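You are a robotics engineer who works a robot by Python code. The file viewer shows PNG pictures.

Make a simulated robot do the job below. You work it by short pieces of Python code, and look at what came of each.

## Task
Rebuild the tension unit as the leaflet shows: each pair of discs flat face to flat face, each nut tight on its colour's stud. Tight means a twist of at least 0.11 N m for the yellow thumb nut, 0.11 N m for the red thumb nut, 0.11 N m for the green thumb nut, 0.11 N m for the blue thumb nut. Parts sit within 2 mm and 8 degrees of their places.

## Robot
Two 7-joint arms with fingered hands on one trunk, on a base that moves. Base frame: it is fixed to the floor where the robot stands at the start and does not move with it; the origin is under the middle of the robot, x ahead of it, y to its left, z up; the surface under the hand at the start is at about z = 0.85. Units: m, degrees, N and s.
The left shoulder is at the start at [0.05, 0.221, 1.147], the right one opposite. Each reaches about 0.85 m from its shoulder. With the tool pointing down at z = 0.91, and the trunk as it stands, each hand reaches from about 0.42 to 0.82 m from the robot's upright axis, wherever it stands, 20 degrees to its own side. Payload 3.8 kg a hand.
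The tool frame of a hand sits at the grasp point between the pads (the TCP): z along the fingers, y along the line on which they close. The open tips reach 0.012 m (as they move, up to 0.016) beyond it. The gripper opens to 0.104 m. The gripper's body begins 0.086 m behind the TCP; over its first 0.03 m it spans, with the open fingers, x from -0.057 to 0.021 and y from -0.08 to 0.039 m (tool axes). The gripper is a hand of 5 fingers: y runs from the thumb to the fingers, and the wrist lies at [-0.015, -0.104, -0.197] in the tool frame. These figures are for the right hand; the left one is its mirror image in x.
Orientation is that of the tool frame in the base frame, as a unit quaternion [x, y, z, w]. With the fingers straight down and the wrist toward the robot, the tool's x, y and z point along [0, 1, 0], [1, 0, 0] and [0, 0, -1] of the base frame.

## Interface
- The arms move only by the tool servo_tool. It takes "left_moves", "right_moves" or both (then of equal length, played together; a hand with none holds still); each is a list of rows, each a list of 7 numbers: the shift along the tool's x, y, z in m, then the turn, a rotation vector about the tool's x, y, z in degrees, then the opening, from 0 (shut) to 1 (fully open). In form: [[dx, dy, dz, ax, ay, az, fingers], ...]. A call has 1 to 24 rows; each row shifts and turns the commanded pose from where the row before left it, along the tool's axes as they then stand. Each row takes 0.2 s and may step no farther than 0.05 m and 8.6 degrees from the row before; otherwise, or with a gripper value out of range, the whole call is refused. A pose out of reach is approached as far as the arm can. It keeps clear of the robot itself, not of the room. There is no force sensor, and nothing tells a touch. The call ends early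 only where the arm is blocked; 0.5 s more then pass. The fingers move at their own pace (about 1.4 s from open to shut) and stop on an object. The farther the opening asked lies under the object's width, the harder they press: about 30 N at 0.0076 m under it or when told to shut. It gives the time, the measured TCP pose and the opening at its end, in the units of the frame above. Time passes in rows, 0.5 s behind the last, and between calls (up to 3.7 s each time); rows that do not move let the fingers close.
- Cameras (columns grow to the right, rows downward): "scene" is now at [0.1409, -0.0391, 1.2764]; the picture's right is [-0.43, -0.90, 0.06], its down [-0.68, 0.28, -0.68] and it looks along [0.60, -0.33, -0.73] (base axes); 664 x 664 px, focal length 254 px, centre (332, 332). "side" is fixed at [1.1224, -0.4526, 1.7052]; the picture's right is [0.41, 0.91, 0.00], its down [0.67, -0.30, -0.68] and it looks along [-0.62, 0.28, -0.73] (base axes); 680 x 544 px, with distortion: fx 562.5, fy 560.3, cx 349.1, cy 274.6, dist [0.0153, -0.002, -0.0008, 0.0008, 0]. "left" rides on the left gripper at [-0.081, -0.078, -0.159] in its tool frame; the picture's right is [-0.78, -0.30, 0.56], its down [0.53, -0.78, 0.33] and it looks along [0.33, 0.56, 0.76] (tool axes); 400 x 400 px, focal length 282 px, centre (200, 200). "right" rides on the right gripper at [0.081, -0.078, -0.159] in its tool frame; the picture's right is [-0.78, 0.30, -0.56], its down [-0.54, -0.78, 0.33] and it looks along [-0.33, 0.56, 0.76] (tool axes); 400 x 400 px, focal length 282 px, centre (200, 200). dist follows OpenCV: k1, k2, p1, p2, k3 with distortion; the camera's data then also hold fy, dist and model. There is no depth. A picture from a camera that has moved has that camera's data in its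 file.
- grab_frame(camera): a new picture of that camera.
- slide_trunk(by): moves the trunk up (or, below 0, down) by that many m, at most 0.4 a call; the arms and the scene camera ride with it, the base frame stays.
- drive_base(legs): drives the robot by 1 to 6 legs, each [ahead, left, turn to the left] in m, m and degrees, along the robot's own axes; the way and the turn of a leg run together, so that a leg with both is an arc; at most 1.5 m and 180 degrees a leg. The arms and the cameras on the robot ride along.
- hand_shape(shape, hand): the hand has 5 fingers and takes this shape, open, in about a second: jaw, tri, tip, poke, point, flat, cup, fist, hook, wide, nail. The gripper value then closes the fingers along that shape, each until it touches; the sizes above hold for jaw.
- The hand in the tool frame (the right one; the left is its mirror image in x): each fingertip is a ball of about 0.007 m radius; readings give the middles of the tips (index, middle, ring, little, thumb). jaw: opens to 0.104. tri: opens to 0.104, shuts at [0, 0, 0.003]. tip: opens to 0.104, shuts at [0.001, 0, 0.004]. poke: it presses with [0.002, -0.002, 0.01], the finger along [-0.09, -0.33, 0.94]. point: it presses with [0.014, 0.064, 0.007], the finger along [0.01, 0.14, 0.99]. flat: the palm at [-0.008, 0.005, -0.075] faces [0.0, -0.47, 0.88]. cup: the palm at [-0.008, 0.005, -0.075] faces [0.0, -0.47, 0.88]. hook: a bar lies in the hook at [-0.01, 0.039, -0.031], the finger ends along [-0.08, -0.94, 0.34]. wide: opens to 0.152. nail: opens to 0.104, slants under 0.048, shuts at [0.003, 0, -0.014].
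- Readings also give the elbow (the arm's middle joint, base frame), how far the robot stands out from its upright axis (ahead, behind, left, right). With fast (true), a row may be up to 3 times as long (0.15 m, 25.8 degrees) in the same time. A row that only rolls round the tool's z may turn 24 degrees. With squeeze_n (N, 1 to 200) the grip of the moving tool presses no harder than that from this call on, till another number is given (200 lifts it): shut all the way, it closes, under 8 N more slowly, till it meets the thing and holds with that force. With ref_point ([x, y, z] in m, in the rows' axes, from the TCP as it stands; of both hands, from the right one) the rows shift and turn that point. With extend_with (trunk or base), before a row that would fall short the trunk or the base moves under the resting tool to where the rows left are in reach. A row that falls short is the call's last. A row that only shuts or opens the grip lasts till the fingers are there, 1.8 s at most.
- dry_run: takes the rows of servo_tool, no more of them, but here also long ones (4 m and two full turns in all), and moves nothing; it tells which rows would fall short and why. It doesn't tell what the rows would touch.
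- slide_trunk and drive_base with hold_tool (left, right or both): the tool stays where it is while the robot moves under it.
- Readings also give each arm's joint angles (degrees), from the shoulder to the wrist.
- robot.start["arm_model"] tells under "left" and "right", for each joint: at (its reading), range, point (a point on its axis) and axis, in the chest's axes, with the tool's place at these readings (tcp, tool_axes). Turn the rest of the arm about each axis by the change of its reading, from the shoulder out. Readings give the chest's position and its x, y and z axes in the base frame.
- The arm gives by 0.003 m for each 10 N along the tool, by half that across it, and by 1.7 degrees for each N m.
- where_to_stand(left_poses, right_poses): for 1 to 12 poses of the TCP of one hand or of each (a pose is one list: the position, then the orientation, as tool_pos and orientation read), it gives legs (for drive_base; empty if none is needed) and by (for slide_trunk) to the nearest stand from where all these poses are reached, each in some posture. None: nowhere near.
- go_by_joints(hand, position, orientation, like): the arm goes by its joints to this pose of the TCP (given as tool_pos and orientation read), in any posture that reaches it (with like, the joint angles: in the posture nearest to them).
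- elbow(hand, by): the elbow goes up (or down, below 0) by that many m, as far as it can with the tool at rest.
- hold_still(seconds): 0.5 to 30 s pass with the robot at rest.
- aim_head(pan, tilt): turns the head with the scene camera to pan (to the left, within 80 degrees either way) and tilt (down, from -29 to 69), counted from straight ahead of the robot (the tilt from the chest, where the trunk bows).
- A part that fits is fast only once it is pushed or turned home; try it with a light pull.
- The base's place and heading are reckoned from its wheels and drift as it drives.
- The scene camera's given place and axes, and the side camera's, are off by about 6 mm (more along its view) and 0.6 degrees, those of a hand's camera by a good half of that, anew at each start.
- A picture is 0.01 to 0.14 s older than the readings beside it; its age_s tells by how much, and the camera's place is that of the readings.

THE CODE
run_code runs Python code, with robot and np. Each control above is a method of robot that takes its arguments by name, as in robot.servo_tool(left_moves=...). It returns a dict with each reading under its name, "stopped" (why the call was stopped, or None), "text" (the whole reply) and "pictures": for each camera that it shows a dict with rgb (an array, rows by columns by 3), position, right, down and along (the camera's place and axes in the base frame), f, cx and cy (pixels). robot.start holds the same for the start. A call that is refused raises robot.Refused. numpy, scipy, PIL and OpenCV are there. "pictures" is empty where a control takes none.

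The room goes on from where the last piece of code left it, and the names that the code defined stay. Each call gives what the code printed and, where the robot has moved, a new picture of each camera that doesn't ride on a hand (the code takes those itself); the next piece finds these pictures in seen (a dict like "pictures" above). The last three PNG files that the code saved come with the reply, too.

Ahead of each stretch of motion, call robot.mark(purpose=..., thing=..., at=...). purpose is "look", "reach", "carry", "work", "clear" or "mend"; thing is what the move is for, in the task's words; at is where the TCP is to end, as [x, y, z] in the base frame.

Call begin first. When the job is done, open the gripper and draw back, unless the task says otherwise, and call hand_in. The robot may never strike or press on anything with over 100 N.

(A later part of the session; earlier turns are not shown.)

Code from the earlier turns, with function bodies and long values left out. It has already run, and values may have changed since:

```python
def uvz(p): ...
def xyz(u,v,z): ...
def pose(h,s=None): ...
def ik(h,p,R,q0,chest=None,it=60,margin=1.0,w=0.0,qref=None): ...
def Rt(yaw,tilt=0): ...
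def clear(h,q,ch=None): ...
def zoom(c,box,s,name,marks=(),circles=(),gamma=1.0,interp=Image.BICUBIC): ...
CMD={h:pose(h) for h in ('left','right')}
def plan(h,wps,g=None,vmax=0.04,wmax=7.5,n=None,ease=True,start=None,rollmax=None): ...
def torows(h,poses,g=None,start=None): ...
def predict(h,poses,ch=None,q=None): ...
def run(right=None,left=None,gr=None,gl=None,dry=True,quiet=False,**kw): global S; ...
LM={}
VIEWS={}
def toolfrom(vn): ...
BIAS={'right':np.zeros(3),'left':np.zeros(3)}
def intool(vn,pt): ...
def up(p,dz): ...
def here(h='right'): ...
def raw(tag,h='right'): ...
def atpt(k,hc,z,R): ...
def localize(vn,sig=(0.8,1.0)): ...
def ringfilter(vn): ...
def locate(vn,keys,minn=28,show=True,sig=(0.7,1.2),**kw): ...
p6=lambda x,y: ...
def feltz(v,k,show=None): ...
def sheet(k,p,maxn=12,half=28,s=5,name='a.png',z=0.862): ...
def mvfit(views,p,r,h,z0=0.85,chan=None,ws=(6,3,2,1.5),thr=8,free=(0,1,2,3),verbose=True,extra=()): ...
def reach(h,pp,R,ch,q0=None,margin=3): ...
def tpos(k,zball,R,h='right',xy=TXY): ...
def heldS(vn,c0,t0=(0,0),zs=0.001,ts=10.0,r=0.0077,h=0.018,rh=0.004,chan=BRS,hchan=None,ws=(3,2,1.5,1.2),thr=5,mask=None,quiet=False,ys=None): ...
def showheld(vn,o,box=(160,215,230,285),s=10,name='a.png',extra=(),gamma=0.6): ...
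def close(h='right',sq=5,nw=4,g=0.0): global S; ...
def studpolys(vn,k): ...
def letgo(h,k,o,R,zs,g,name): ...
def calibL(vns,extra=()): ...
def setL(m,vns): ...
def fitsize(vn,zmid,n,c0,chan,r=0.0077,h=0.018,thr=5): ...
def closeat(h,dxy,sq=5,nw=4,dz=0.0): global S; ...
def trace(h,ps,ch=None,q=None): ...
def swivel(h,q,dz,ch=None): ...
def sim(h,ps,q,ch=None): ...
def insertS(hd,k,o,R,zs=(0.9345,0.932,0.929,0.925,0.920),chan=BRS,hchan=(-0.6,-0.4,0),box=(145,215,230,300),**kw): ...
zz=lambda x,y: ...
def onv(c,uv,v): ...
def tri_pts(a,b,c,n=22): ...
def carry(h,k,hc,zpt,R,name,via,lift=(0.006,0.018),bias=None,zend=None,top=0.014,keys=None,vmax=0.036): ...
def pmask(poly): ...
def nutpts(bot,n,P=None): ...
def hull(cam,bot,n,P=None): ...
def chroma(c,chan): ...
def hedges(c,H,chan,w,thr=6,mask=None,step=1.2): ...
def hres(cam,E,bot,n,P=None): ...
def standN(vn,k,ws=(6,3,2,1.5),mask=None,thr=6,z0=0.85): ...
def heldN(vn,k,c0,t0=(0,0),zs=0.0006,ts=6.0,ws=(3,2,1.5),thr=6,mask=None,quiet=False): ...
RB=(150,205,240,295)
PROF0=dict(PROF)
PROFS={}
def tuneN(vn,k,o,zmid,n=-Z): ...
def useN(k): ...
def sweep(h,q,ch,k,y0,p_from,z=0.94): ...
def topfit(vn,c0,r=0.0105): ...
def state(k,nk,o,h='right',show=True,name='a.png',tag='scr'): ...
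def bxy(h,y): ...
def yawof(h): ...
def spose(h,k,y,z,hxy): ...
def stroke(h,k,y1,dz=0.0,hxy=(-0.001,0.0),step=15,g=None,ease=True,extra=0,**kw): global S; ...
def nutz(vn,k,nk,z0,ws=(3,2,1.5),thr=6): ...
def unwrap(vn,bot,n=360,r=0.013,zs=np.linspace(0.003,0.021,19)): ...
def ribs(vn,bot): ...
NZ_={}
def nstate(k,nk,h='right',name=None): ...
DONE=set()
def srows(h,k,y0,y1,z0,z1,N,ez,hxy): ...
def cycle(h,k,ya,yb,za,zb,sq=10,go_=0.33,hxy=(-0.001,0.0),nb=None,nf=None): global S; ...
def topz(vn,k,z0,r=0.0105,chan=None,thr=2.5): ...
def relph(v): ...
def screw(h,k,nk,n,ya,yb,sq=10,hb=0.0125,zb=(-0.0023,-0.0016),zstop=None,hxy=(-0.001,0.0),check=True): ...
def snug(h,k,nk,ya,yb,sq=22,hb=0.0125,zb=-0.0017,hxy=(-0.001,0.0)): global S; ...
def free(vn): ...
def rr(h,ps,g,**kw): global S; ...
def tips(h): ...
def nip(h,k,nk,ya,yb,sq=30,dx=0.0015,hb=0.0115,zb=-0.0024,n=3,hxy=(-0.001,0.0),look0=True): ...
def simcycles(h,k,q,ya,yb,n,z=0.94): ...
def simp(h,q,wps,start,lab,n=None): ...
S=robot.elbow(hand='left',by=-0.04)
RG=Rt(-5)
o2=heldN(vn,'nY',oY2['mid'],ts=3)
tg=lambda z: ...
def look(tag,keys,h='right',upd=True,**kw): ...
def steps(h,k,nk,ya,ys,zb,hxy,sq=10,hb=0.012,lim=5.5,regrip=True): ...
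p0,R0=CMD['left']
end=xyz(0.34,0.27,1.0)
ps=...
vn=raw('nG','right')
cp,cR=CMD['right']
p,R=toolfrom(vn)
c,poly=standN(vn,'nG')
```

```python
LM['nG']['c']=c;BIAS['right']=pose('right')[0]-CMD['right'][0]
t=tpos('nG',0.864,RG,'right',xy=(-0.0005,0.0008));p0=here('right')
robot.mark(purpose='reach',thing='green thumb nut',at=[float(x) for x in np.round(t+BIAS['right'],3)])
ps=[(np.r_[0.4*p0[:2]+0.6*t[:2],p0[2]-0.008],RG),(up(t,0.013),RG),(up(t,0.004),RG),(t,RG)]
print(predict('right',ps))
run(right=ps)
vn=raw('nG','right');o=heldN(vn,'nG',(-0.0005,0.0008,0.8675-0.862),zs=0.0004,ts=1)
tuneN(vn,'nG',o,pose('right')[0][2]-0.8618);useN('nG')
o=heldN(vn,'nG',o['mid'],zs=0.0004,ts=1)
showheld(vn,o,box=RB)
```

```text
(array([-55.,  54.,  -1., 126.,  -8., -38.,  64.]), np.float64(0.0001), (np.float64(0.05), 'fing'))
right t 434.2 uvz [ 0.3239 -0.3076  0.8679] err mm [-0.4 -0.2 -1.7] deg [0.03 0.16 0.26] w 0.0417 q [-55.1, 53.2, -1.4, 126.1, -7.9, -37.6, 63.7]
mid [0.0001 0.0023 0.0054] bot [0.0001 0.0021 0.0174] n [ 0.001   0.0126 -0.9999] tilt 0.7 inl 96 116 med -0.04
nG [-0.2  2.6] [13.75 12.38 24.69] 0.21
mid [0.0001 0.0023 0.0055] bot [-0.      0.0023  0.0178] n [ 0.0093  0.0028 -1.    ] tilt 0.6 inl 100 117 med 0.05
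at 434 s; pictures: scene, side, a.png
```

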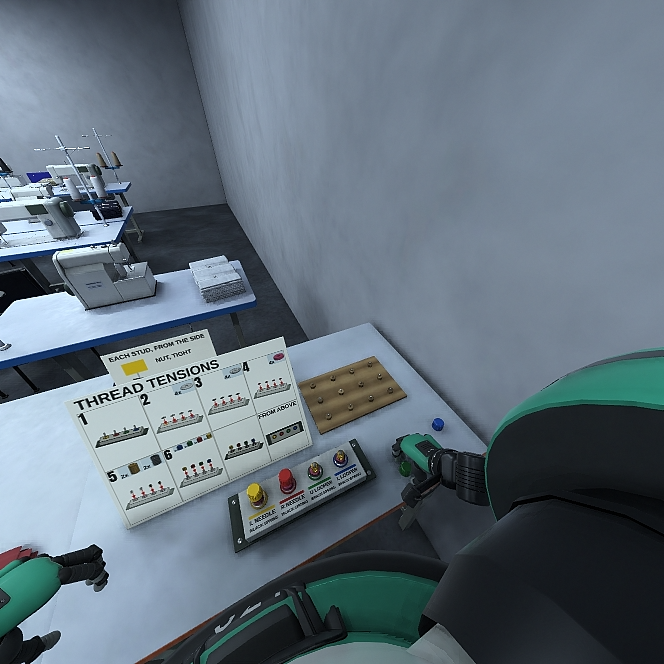

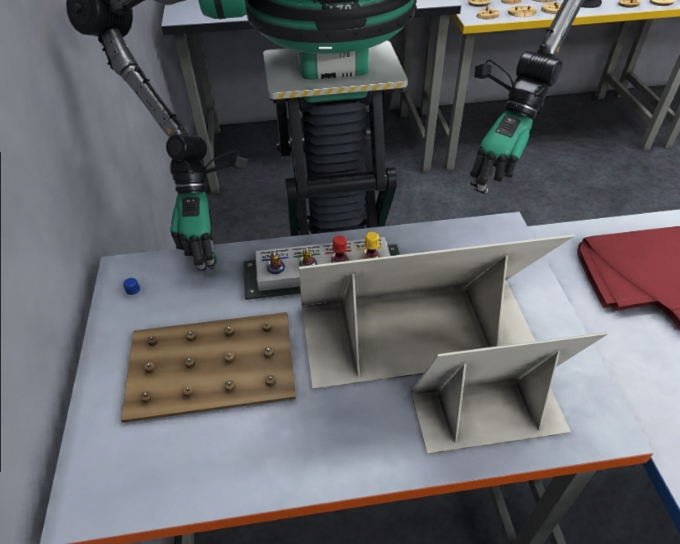

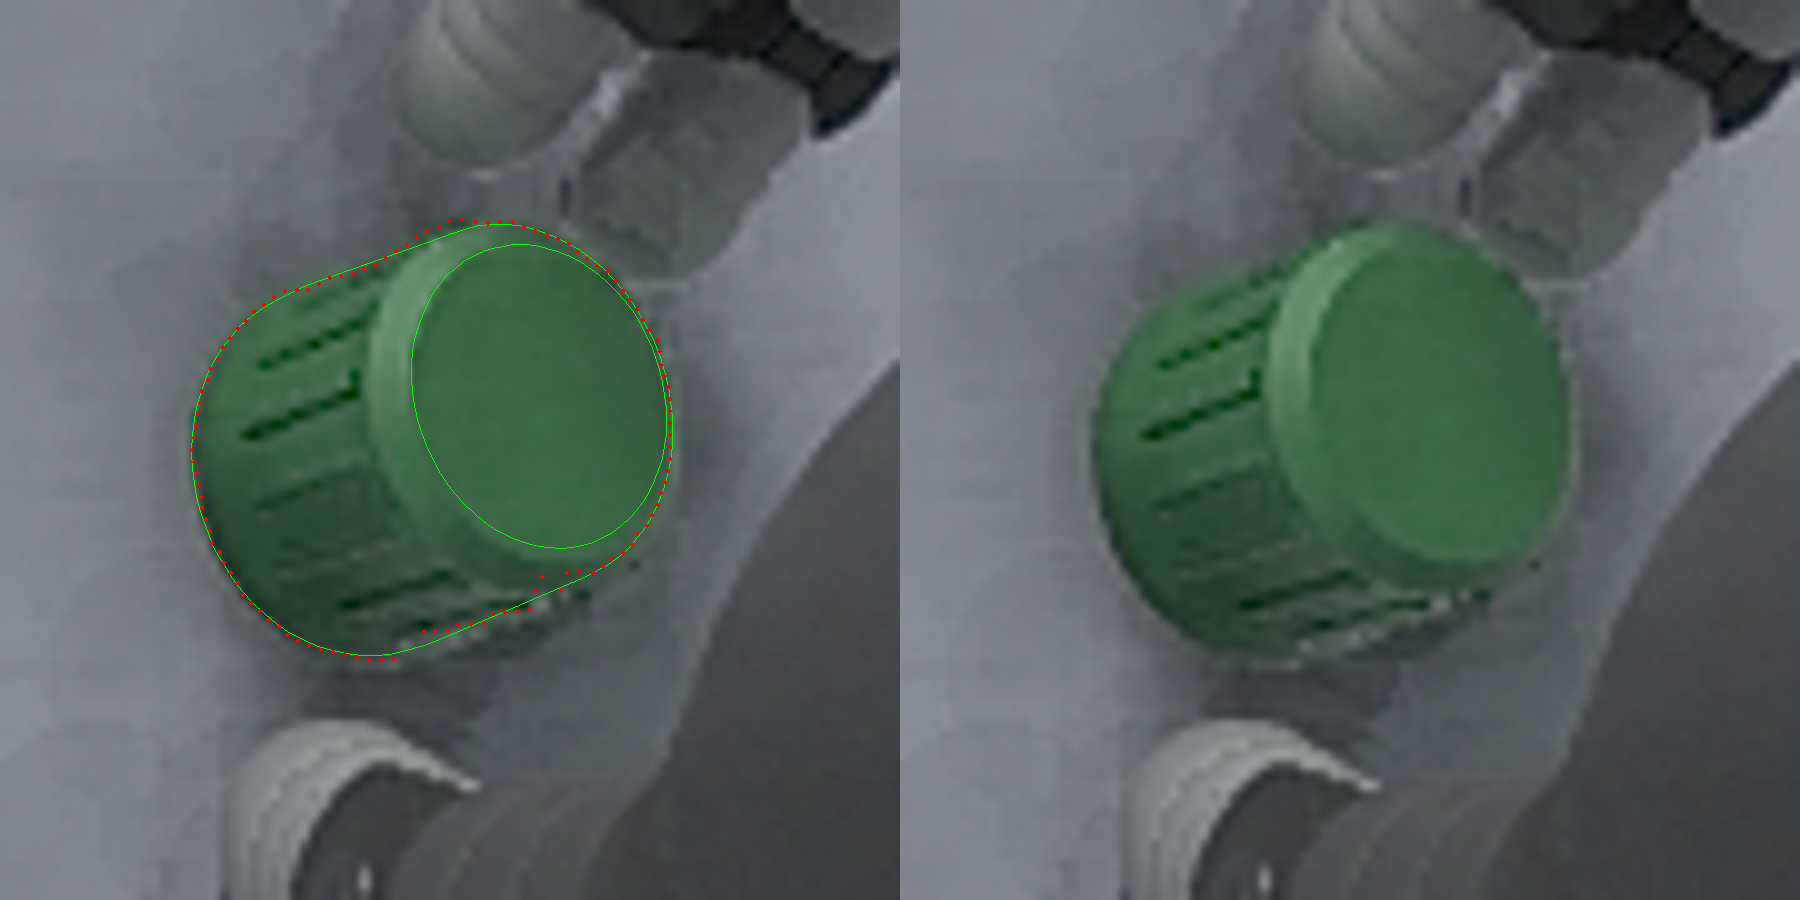

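```python
PROFS['nG']=dict(PROFS['nR'],rb=0.014,rt=0.0127,rtop=0.0107,h=0.0238);useN('nG')
close('right',10,2)
vn=raw('hG','right');o=heldN(vn,'nG',(0,0.001,0.0052),zs=0.0005)
showheld(vn,o,box=RB)
h='right'; q0=np.array(S['right_joint angles'])
```

```text
t 435.9 w 0.02 [0.0092, 0.0174, 0.0044] [-0.0091, 0.0154, 0.0035] [-0.0004, -0.0189, 0.0032] None
mid [0.0011 0.0003 0.0052] bot [ 0.0006 -0.0003  0.0171] n [ 0.036   0.0484 -0.9982] tilt 3.5 inl 75 99 med -0.02
at 436 s; pictures: scene, side, a.png
```

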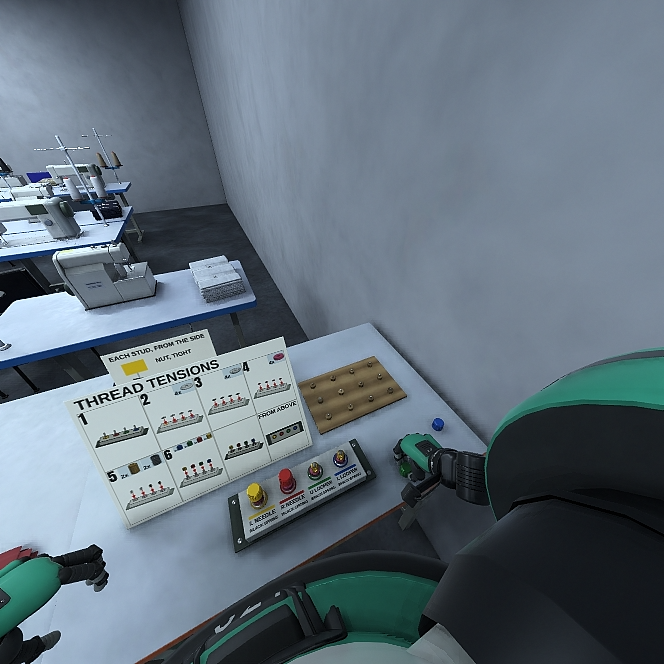

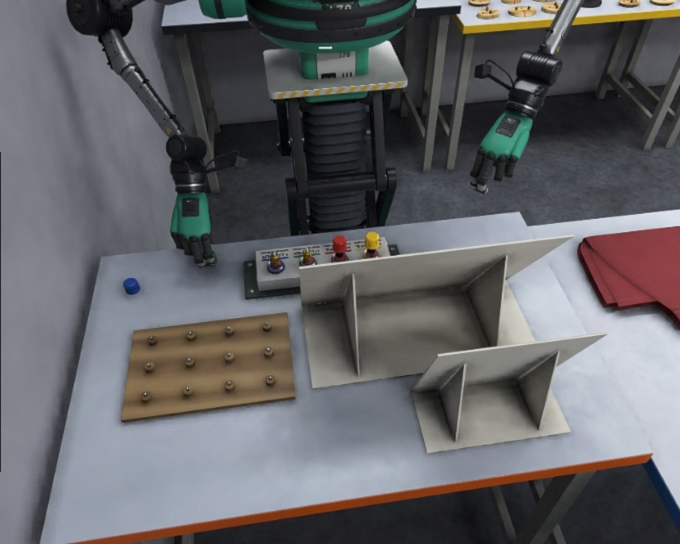

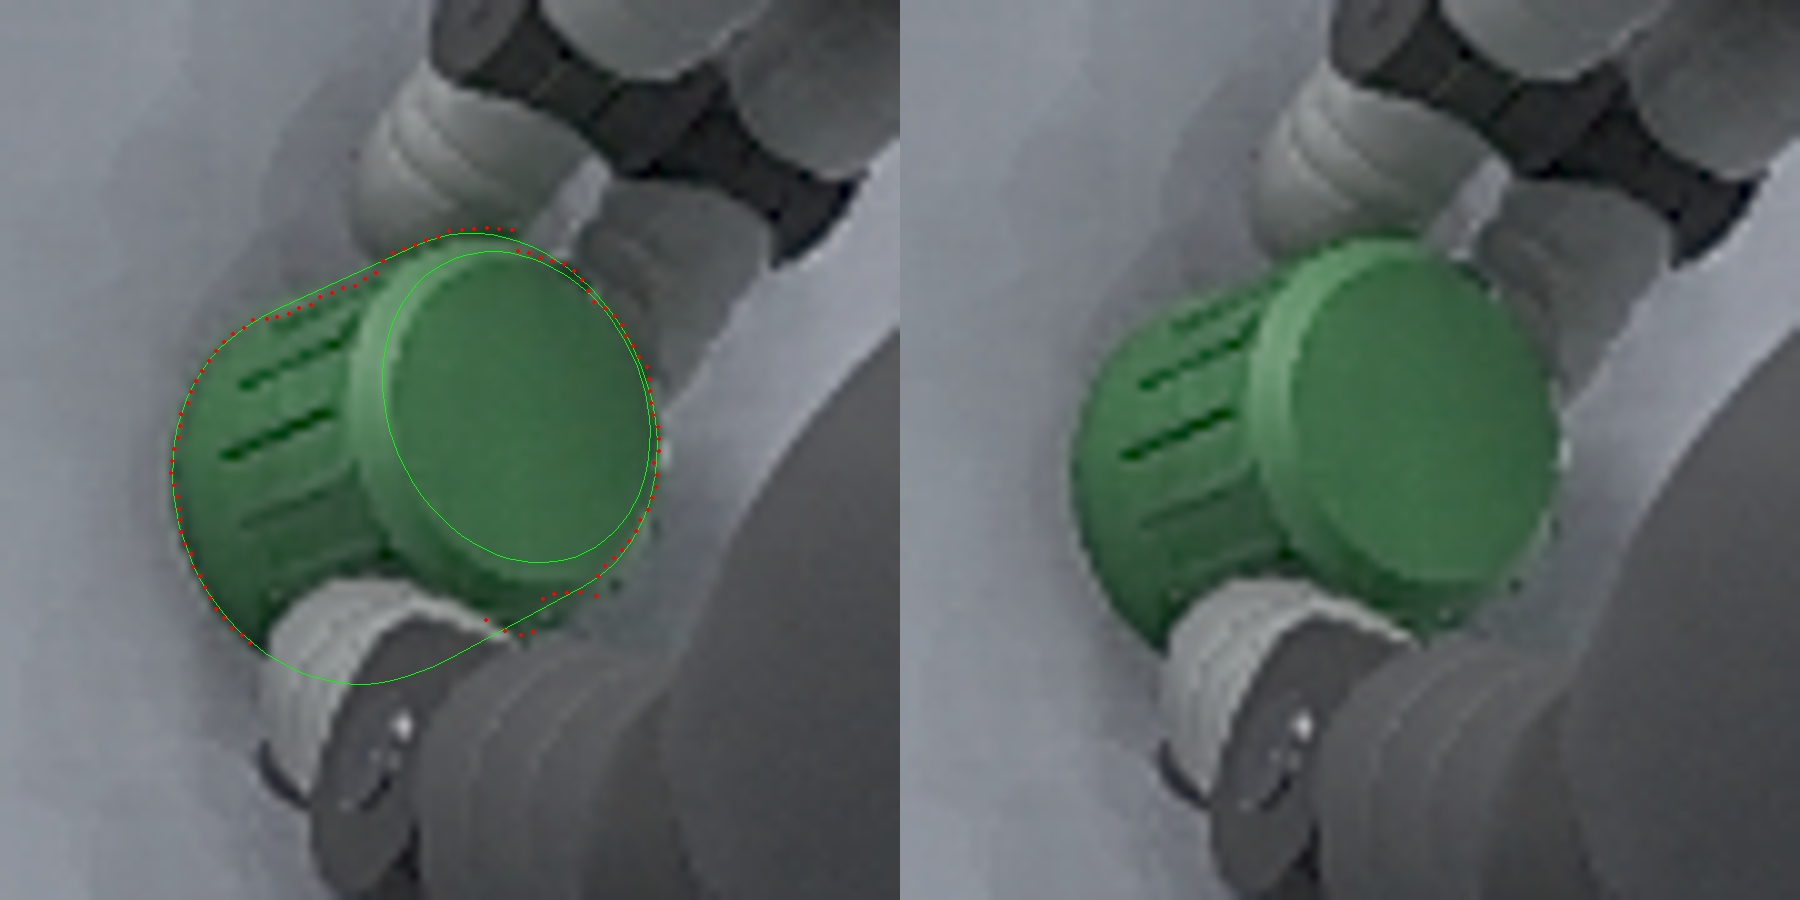

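```python
PROFS['nG']=dict(PROFS['nR'],rb=0.01375,rt=0.01238,rtop=0.01038,h=0.02469);useN('nG')
o=heldN(vn,'nG',(0,0.001,0.0055),zs=0.0005)
R175=Rt(175);h='right';p0,R0=CMD[h]
b=xyz(0.0014,-0.0011,-0.002)
t=atpt('sG',o['bot'],0.9385,R175)-b
def trace2(h,ps):
    q=np.array(S[h+'_joint angles']);out=[]
    for p,R in ps:
        q2,e,_=ik(h,p,R,q);out.append((np.abs(q2-q).max().round(),q2.round().astype(int).tolist(),round(e,4),clear(h,q2)));q=q2
    return out
ps=[(up(p0,d),R0) for d in (0.006,0.018)]
ps+=plan(h,[(xyz(0.332,-0.298,0.93),Rt(-5)),(xyz(0.355,-0.255,0.968),Rt(3)),(xyz(0.392,-0.17,0.978),Rt(42)),(xyz(0.403,-0.115,0.976),Rt(110)),(up(t,0.012),Rt(168))],start=ps[-1],vmax=0.032,wmax=14,rollmax=19)+[(up(t,0.004),Rt(174)),(t,R175)]
print(len(ps))
for (p,R),x in zip(ps,trace2(h,ps)): print(uvz(p),x)
print(simcycles('right','sG',np.array(trace2(h,ps)[-1][1],float),175,-40,7))
```

```text
mid [0.0009 0.0004 0.0054] bot [ 0.0007 -0.0004  0.0177] n [ 0.0183  0.069  -0.9974] tilt 4.1 inl 75 98 med -0.02
22
[ 0.3243 -0.3075  0.8756] (np.float64(2.0), [-57, 54, 0, 127, -7, -38, 64], np.float64(0.0), (np.float64(0.056), 'fing'))
[ 0.3243 -0.3075  0.8876] (np.float64(3.0), [-59, 55, 3, 130, -6, -39, 64], np.float64(0.0), (np.float64(0.068), 'fing'))
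[ 0.3268 -0.3051  0.9076] (np.float64(4.0), [-62, 57, 7, 133, -4, -41, 64], np.float64(0.0), (np.float64(0.064), 'upper'))
[ 0.3311 -0.2992  0.927 ] (np.float64(4.0), [-64, 58, 10, 137, -1, -44, 64], np.float64(0.0), (np.float64(0.059), 'upper'))
[ 0.3382 -0.2879  0.9455] (np.float64(3.0), [-65, 61, 13, 140, 2, -46, 63], np.float64(0.0), (np.float64(0.052), 'upper'))
[ 0.3487 -0.2677  0.9625] (np.float64(4.0), [-61, 65, 11, 142, 5, -49, 62], np.float64(0.0), (np.float64(0.043), 'upper'))
[ 0.3602 -0.2443  0.9703] (np.float64(7.0), [-55, 72, 6, 142, 9, -48, 61], np.float64(0.0), (np.float64(0.032), 'upper'))
[ 0.3743 -0.2141  0.9747] (np.float64(21.0), [-33, 80, -12, 141, 16, -43, 54], np.float64(0.0), (np.float64(0.025), 'upper'))
[ 0.3873 -0.1839  0.9775] (np.float64(24.0), [-15, 74, -25, 137, 30, -43, 30], np.float64(0.0), (np.float64(0.034), 'upper'))
[ 0.3936 -0.1638  0.978 ] (np.float64(22.0), [-4, 71, -33, 134, 46, -42, 8], np.float64(0.0), (np.float64(0.039), 'upper'))
[ 0.3973 -0.1485  0.9778] (np.float64(23.0), [5, 68, -38, 129, 61, -45, -14], np.float64(0.0), (np.float64(0.047), 'upper'))
[ 0.4001 -0.1355  0.9774] (np.float64(20.0), [13, 64, -42, 124, 73, -52, -34], np.float64(0.0), (np.float64(0.059), 'upper'))
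[ 0.402  -0.1252  0.9769] (np.float64(16.0), [19, 58, -45, 119, 80, -60, -50], np.float64(0.0), (np.float64(0.074), 'upper'))
[ 0.4029 -0.1177  0.9763] (np.float64(13.0), [24, 53, -48, 114, 85, -69, -63], np.float64(0.0001), (np.float64(0.09), 'upper'))
[ 0.403  -0.1129  0.9757] (np.float64(11.0), [29, 49, -50, 109, 87, -78, -73], np.float64(0.0), (np.float64(0.106), 'upper'))
[ 0.4029 -0.109   0.9748] (np.float64(9.0), [33, 45, -53, 105, 89, -85, -83], np.float64(0.0), (np.float64(0.104), 'wrist'))
[ 0.4028 -0.1058  0.9736] (np.float64(8.0), [36, 41, -56, 102, 89, -91, -91], np.float64(0.0), (np.float64(0.085), 'wrist'))
[ 0.4027 -0.1037  0.9725] (np.float64(7.0), [39, 38, -59, 99, 88, -97, -98], np.float64(0.0), (np.float64(0.07), 'wrist'))
[ 0.4026 -0.1025  0.9713] (np.float64(7.0), [41, 35, -61, 97, 87, -101, -105], np.float64(0.0), (np.float64(0.062), 'wrist'))
[ 0.4026 -0.1021  0.9702] (np.float64(6.0), [43, 33, -64, 95, 86, -105, -111], np.float64(0.0), (np.float64(0.059), 'wrist'))
[ 0.4026 -0.1021  0.9622] (np.float64(5.0), [44, 32, -66, 93, 85, -106, -116], np.float64(0.0), (np.float64(0.055), 'wrist'))
[ 0.4026 -0.1021  0.9582] (np.float64(1.0), [44, 31, -66, 93, 84, -106, -117], np.float64(0.0), (np.float64(0.053), 'wrist'))
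(array([  11.4169,   30.2638,  -59.9875,  121.7564,  -12.2037, -107.4189,   97.3483]), (np.float64(0.044), 'wrist'), np.float64(1.9), np.float64(0.0001), -107)
at 436 s; pictures: none, as the robot has not moved
```

```python
def var(v,t=t,w=13):
    ps=[(up(p0,d),R0) for d in (0.006,0.018)]
    ps+=plan(h,[(xyz(*a[:3]),Rt(a[3])) for a in v]+[(up(t,0.010),Rt(168))],start=ps[-1],vmax=0.032,wmax=w,rollmax=19)+[(up(t,0.004),Rt(174)),(t,R175)]
    tr=trace2(h,ps);print(len(ps),max(x[0] for x in tr),min(x[3] for x in tr),max(x[1][5] for x in tr),tr[-1][1]);return ps
pa=var([(0.335,-0.29,0.92,-8),(0.365,-0.23,0.955,-8),(0.392,-0.16,0.972,15),(0.403,-0.115,0.973,80)])
pb=var([(0.335,-0.29,0.92,-10),(0.365,-0.22,0.955,-15),(0.39,-0.15,0.97,5),(0.402,-0.11,0.972,65)])
pc=var([(0.345,-0.29,0.92,-8),(0.385,-0.23,0.96,-8),(0.402,-0.16,0.972,15),(0.403,-0.115,0.973,80)])
pd=var([(0.335,-0.285,0.915,-8),(0.355,-0.21,0.945,-8),(0.38,-0.14,0.965,15),(0.40,-0.108,0.97,80)])
```

```text
25 18.0 (np.float64(0.053), 'wrist') -38 [45, 32, -67, 93, 85, -106, -117]
26 18.0 (np.float64(0.053), 'wrist') -38 [45, 32, -67, 93, 85, -106, -117]
25 19.0 (np.float64(0.053), 'wrist') -38 [45, 32, -67, 93, 85, -106, -117]
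25 19.0 (np.float64(0.053), 'wrist') -38 [45, 32, -67, 93, 85, -106, -117]
at 436 s; pictures: none, as the robot has not moved
```

```python
ps=var([(0.335,-0.29,0.92,-8),(0.365,-0.23,0.955,-8),(0.392,-0.16,0.972,15),(0.403,-0.115,0.973,80)],w=14.5)
assert len(ps)<=24
rows=torows(h,ps,0.0)
for r in rows: r[3]=r[4]=0.0
d=robot.dry_run(right_moves=rows);print(d['text'][:200])
robot.mark(purpose='carry',thing='green thumb nut onto the green stud',at=[float(x) for x in np.round(atpt('sG',o['bot'],0.926,R175),3)])
rr(h,ps,0.0,squeeze_n=10);print(S['time_s'],S['right_joint angles'],S['right_gripper_width'])
vn=look('oversG',['sB','sG'],h='right',sig=(1,3))
o2=heldN(vn,'nG',o['mid'],zs=0.0004,ts=3)
p,R=toolfrom(vn);print('bot',uvz(p+R@o2['bot']),'stud',uvz(LM['sG']['c']),uvz(p+R@o2['bot']-LM['sG']['c'])*1e3)
showheld(vn,o2,box=RB,extra=studpolys(vn,'sG'))
```

```text
23 21.0 (np.float64(0.053), 'wrist') -38 [45, 32, -67, 93, 85, -106, -117]
every row is in reach
right fingertips at the last pose, as now bent (base frame): [[0.343, -0.207, 0.952], [0.351, -0.191, 0.952], [0.377, -0.184, 1.015], [0.382, -0.175, 1.021], [0.38, -0.211, 0.953
Traceback (most recent call last):
  File "code205", line 7, in <module>
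    rr(h,ps,0.0,squeeze_n=10);print(S['time_s'],S['right_joint angles'],S['right_gripper_width'])
    ~~^^^^^^^^^^^^^^^^^^^^^^^
  File "code163", line 7, in rr
    S=robot.servo_tool(**{h+'_moves':rows},**kw);CMD[h]=ps[-1];GR[h]=rows[-1][-1]
Refused: row 8 steps farther than a row can; nothing moved
at 436 s; pictures: scene, side
```

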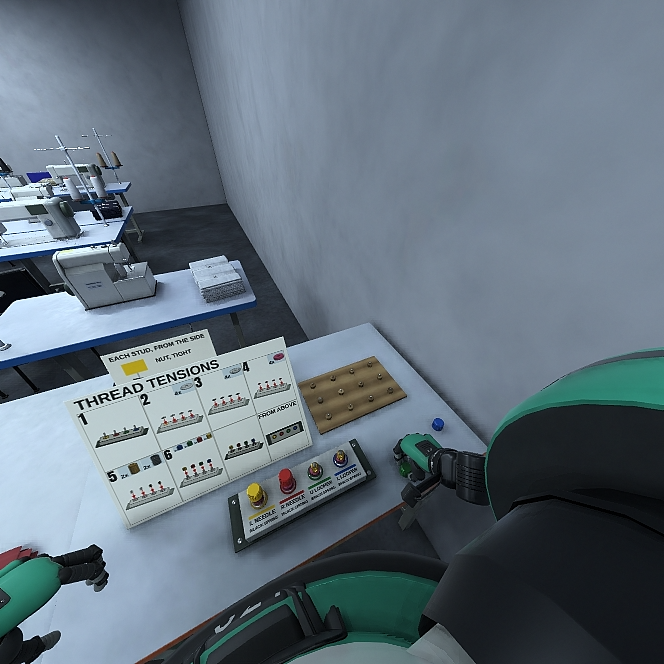

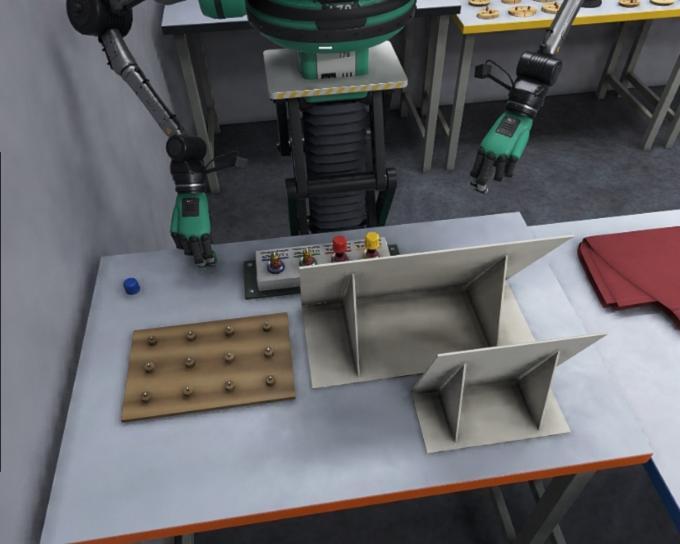

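```python
tt=up(t,0.010)
ps=[(up(p0,d),R0) for d in (0.006,0.018)]
ps+=plan(h,[(xyz(0.335,-0.29,0.92),Rt(-8)),(xyz(0.362,-0.235,0.955),Rt(-6)),(xyz(0.39,-0.165,0.972),Rt(14)),(tt,Rt(50))],start=ps[-1],vmax=0.032,wmax=8,ease=False)
ps+=[(tt,Rt(y)) for y in (62,77,94,112,131,150,167)]+[(up(t,0.004),R175),(t,R175)]
tr=trace2(h,ps);print(len(ps),max(x[0] for x in tr),min(x[3] for x in tr),max(x[1][5] for x in tr),tr[-1][1])
rows=np.array(torows(h,ps,0.0));print(np.c_[np.linalg.norm(rows[:,:3],axis=1)*1e3,rows[:,5]].round(1).tolist())
assert len(ps)<=24 and min(x[3] for x in tr)[0]>0.035
rr(h,ps,0.0,squeeze_n=10);print(S['time_s'],S['right_joint angles'],S['right_gripper_width'])
vn=look('oversG',['sB','sG'],h='right',sig=(1,3))
o2=heldN(vn,'nG',o['mid'],zs=0.0004,ts=3)
p,R=toolfrom(vn);print('bot',uvz(p+R@o2['bot']),'stud',uvz(LM['sG']['c']),uvz(p+R@o2['bot']-LM['sG']['c'])*1e3)
showheld(vn,o2,box=RB,extra=studpolys(vn,'sG'))
```

```text
22 21.0 (np.float64(0.053), 'wrist') -38 [45, 32, -68, 93, 85, -105, -117]
[[6.0, 0.0], [12.0, 0.0], [30.9, 2.4], [29.0, 0.0], [31.5, -0.9], [30.2, -3.6], [32.6, -7.6], [27.8, -7.6], [18.9, -7.6], [17.1, -7.6], [14.7, -7.6], [11.4, -7.6], [7.5, -7.6], [0.0, -12.0], [0.0, -15.0], [0.0, -17.0], [0.0, -18.0], [0.0, -19.0], [0.0, -19.0], [0.0, -17.0], [6.0, -8.0], [4.0, 0.0]]
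440.8 [46.9, 32.2, -70.3, 92.5, 87.0, -103.9, -116.7] 0.018
sB [0.  0.1] 50 0.17 | sG [0.  0.2] 47 0.19 | 
r173_oversG labels 6 0.04 noise [ 0.2 -2.  -0.2 -1.1 -0.9  2.4] tool [ 0.4039 -0.1031  0.9563] bias [ 1.3 -1.  -2. ] rot [-0.02 -0.02  0.19]
mid [ 0.0009 -0.0003  0.0053] bot [ 0.0011 -0.0006  0.0177] n [-0.0185  0.027  -0.9995] tilt 1.9 inl 73 98 med -0.08
bot [ 0.4045 -0.1043  0.9386] stud [ 0.4043 -0.1039  0.8895] [ 0.1244 -0.3756 49.0834]
at 441 s; pictures: scene, side, a.png
```

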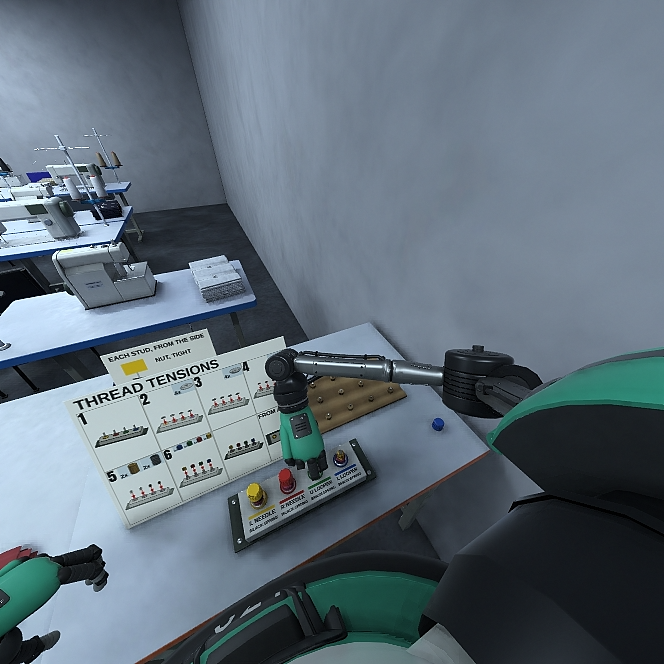

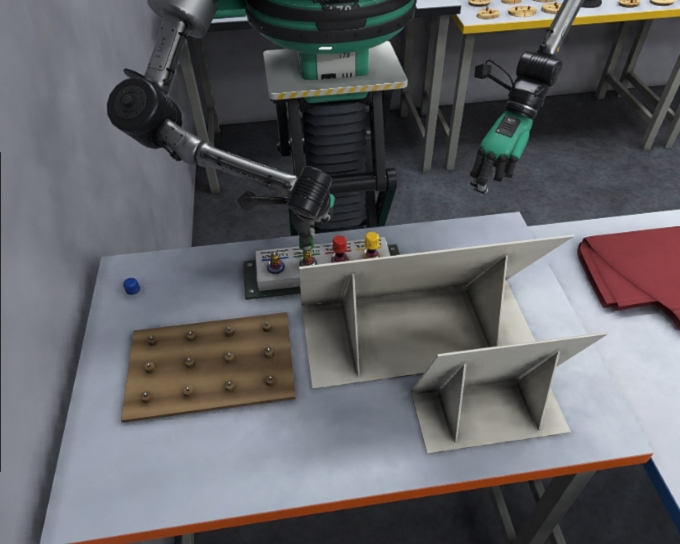

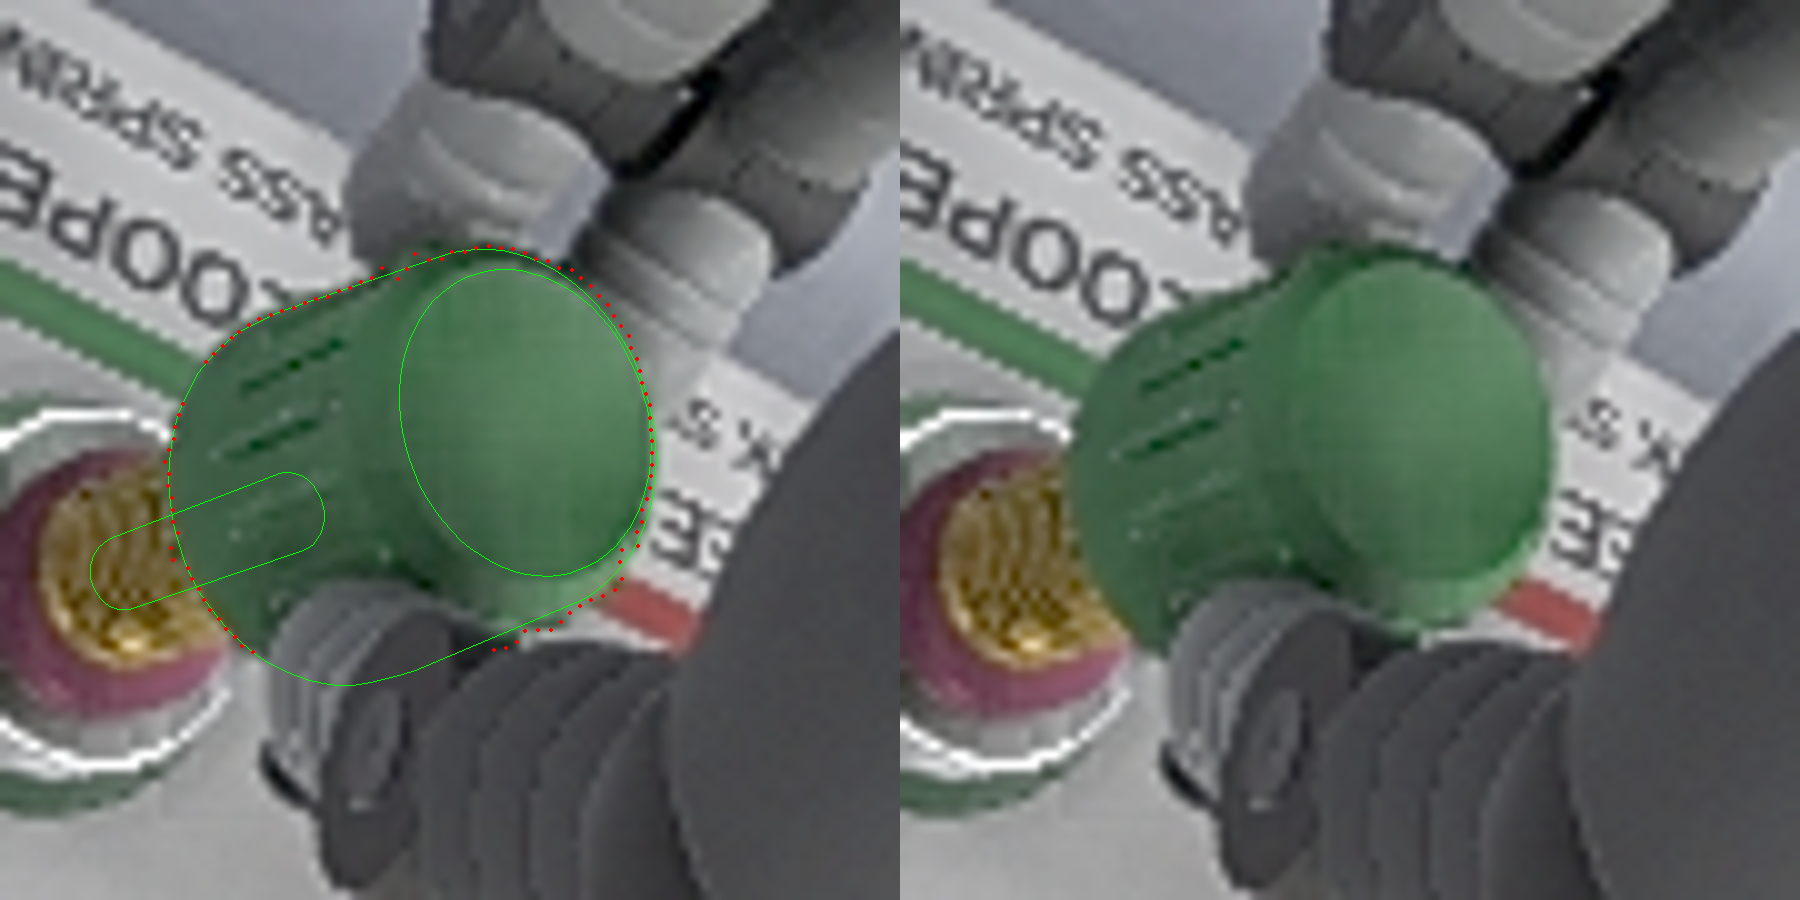

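```python
PROFS['nG']=dict(PROFS['nR']);useN('nG')
o2=heldN(vn,'nG',o['mid'],zs=0.0004,ts=2)
tg=lambda z:(atpt('sG',o2['bot'],z,R175)-BIAS['right'],R175)
print(uvz(tg(0.9386)[0]-CMD['right'][0])*1e3)
run(right=[tg(0.9355),tg(0.932),tg(0.9285),tg(0.9258),tg(0.9258)])
vn,o3=state('sG','nG',o2,h='right');print(free(vn))
```

```text
mid [ 0.0007 -0.0004  0.0053] bot [ 0.0007 -0.0006  0.017 ] n [-0.0015  0.0191 -0.9998] tilt 1.1 inl 71 97 med -0.05
[-0.1454 -0.0331 -0.698 ]
right t 442.3 uvz [ 0.4035 -0.1024  0.944 ] err mm [ 1.1 -0.3 -0.7] deg [0.09 0.07 0.1 ] w 0.0188 q [46.2, 31.6, -70.8, 90.8, 85.9, -102.9, -117.9]
r174_scrsG t 442.3 yaw 175.1 labels 6 tool [ 0.4039 -0.103   0.9441] bias [ 1.5 -0.9 -0.7] read [ 1.1 -0.3 -0.7] rot [0.06 0.02 0.08] w 0.0188
   nut mid in tool [ 0.4 -0.3  5.3] n [-0.01  0.02] stud in tool [ 0.9 -0.5] tips [[8.8, 16.0, 4.1], [-9.6, 14.0, 4.5], [-0.4, -18.9, 3.2]]
(array([ 1. , -1.1,  0.2]), array([ 0.14, -0.49,  0.06]), 6, ['sB'])
at 442 s; pictures: scene, side, a.png
```

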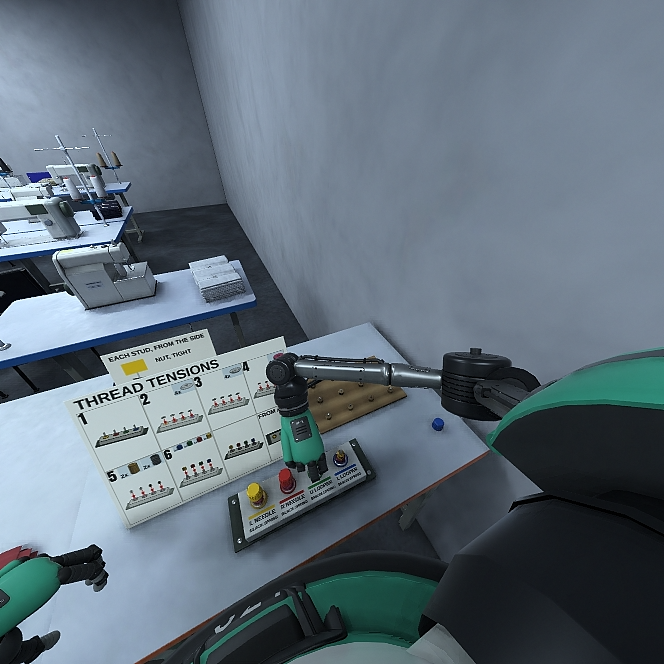

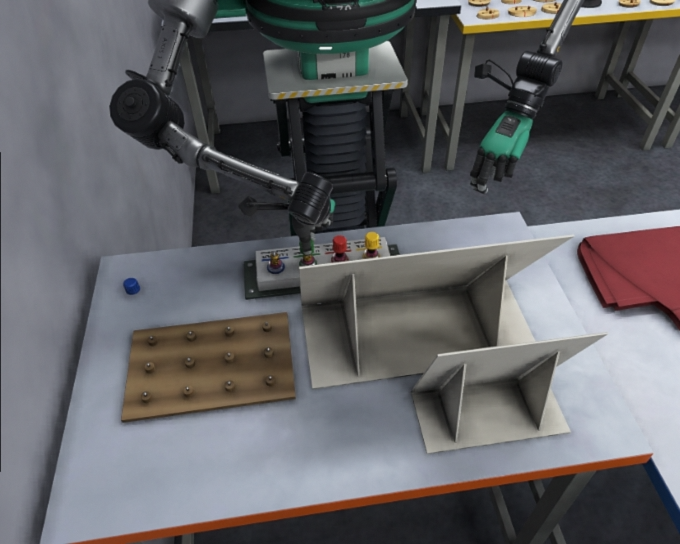

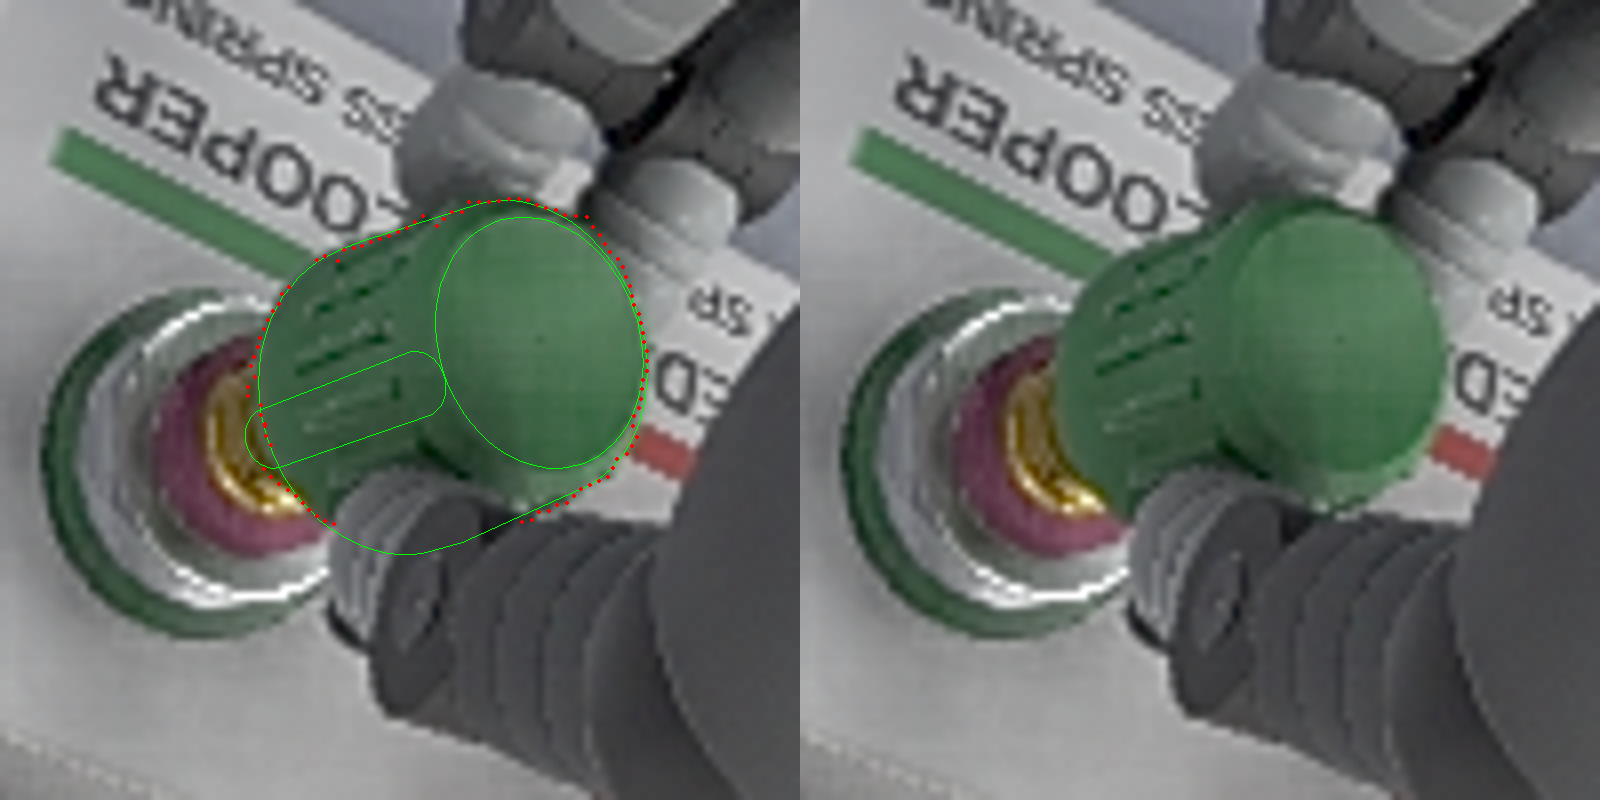

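```python
robot.mark(purpose='work',thing='screw the green thumb nut down',at=[float(x) for x in np.round(np.r_[LM['sG']['c'][:2],0.939],3)])
HG=(0.0006,-0.0004)
print(uvz(spose('right','sG',175,0.94,HG)[0]-CMD['right'][0])*1e3)
stroke('right','sG',-40,dz=-0.0018,hxy=HG,extra=1)
vn,o3=state('sG','nG',o2,h='right');print(free(vn),S['right_joint angles'])
NZ_['sG']=0.9268
v,im=nstate('sG','nG','right');print(topz(v,'sG',NZ_['sG']+0.0232))
```

```text
[ 0.1456 -0.0512 -4.7452]
r175_scrsG t 446.1 yaw -39.5 labels 7 tool [ 0.4038 -0.1045  0.9432] bias [ 1.3 -0.1  0.2] read [ 1.2 -1.1 -1.2] rot [-0.13 -0.1   0.53] w 0.0177
   nut mid in tool [0.8 0.6 5.3] n [0.01 0.02] stud in tool [0.8 0. ] tips [[8.0, 17.2, 3.6], [-9.6, 14.0, 4.5], [-0.7, -18.5, 3.1]]
(array([ 0.8,  1.3, -0.2]), array([ 0.07, -0.04,  0.59]), 7, ['sR']) [-8.6, 15.3, -41.9, 122.5, -32.3, -99.7, 77.0]
r176_scrsG t 446.1 yaw -39.5 lab 7 toolz 0.9431 bias [ 1.3 -0.1  0.2] rot [-0.13 -0.1   0.53] w 0.0177 | nut z 0.9268 side -0.3 rib 3.1 rel 20.0 amp 5.3 stud in tool [0.9 0. ]
(array([949.64,  -0.03]), 59, np.float64(0.23))
at 446 s; pictures: scene, side, a.png
```

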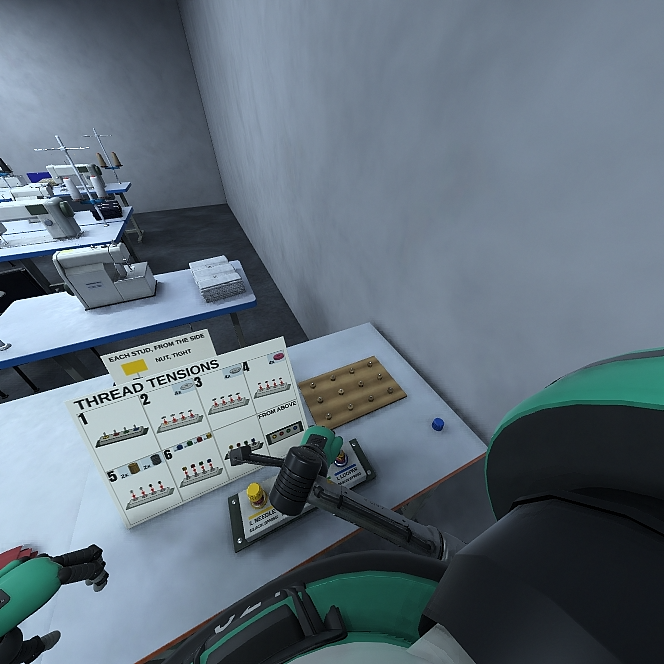

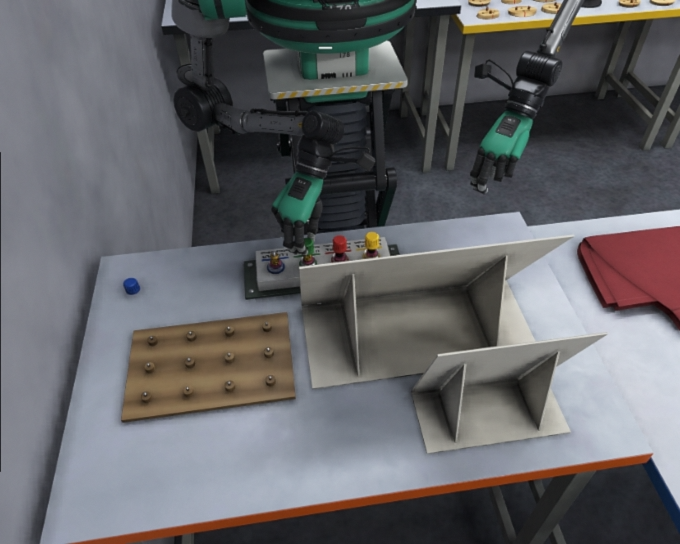

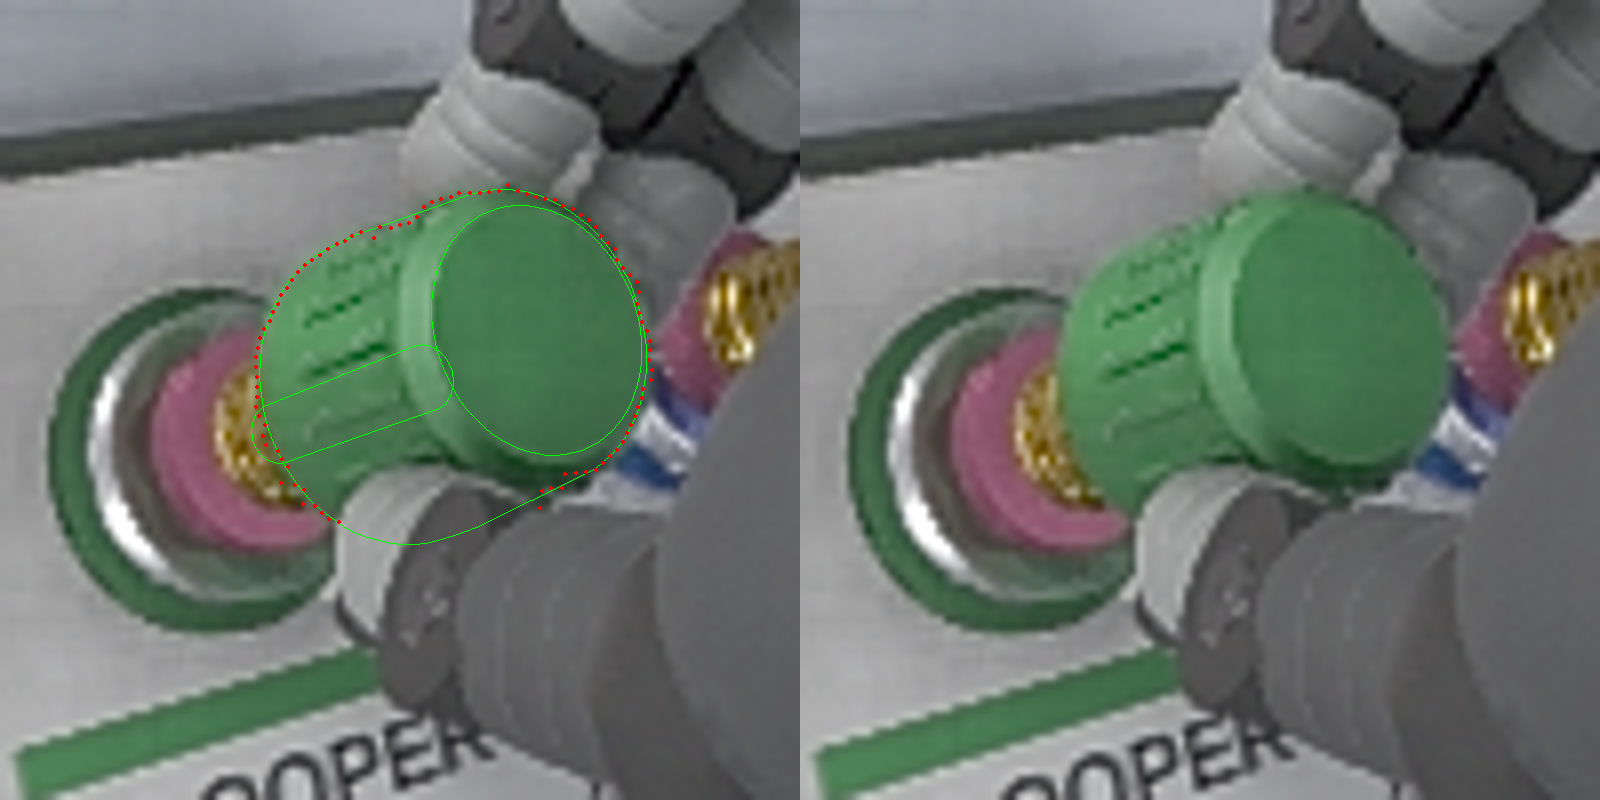

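```python
HG=(-0.0005,0.0)
screw('right','sG','nG',2,175,-40,hxy=HG,check=False)
```

```text
r177_scrsG t 453.4 yaw -39.8 lab 7 toolz 0.9420 bias [ 1.3 -0.8 -1.6] rot [-0.06 -0.2   0.18] w 0.0204 | nut z 0.9268 side 0.1 rib 17.7 rel 12.6 amp 3.6 stud in tool [ 0.3 -0. ]
    dz 0.06 (0.18) slip 5.0 [[9.0, 14.9, 4.0], [-8.1, 14.3, 2.7], [-0.8, -19.1, 2.3]] [-9.4, 14.5, -41.4, 122.2, -33.1, -98.9, 76.5]
r178_scrsG t 460.3 yaw -39.8 lab 7 toolz 0.9423 bias [ 2.   1.  -1.2] rot [-0.13 -0.12  0.18] w 0.0177 | nut z 0.9259 side -0.3 rib 12.5 rel 7.3 amp 4.5 stud in tool [-1.5  0.6]
    dz -1.05 (-1.21) slip 7.2 [[9.0, 14.9, 4.0], [-8.8, 17.9, 3.7], [-0.3, -18.1, 2.9]] [-9.7, 13.7, -41.0, 122.0, -33.8, -98.8, 76.0]
at 460 s; pictures: scene, side, a.png
```

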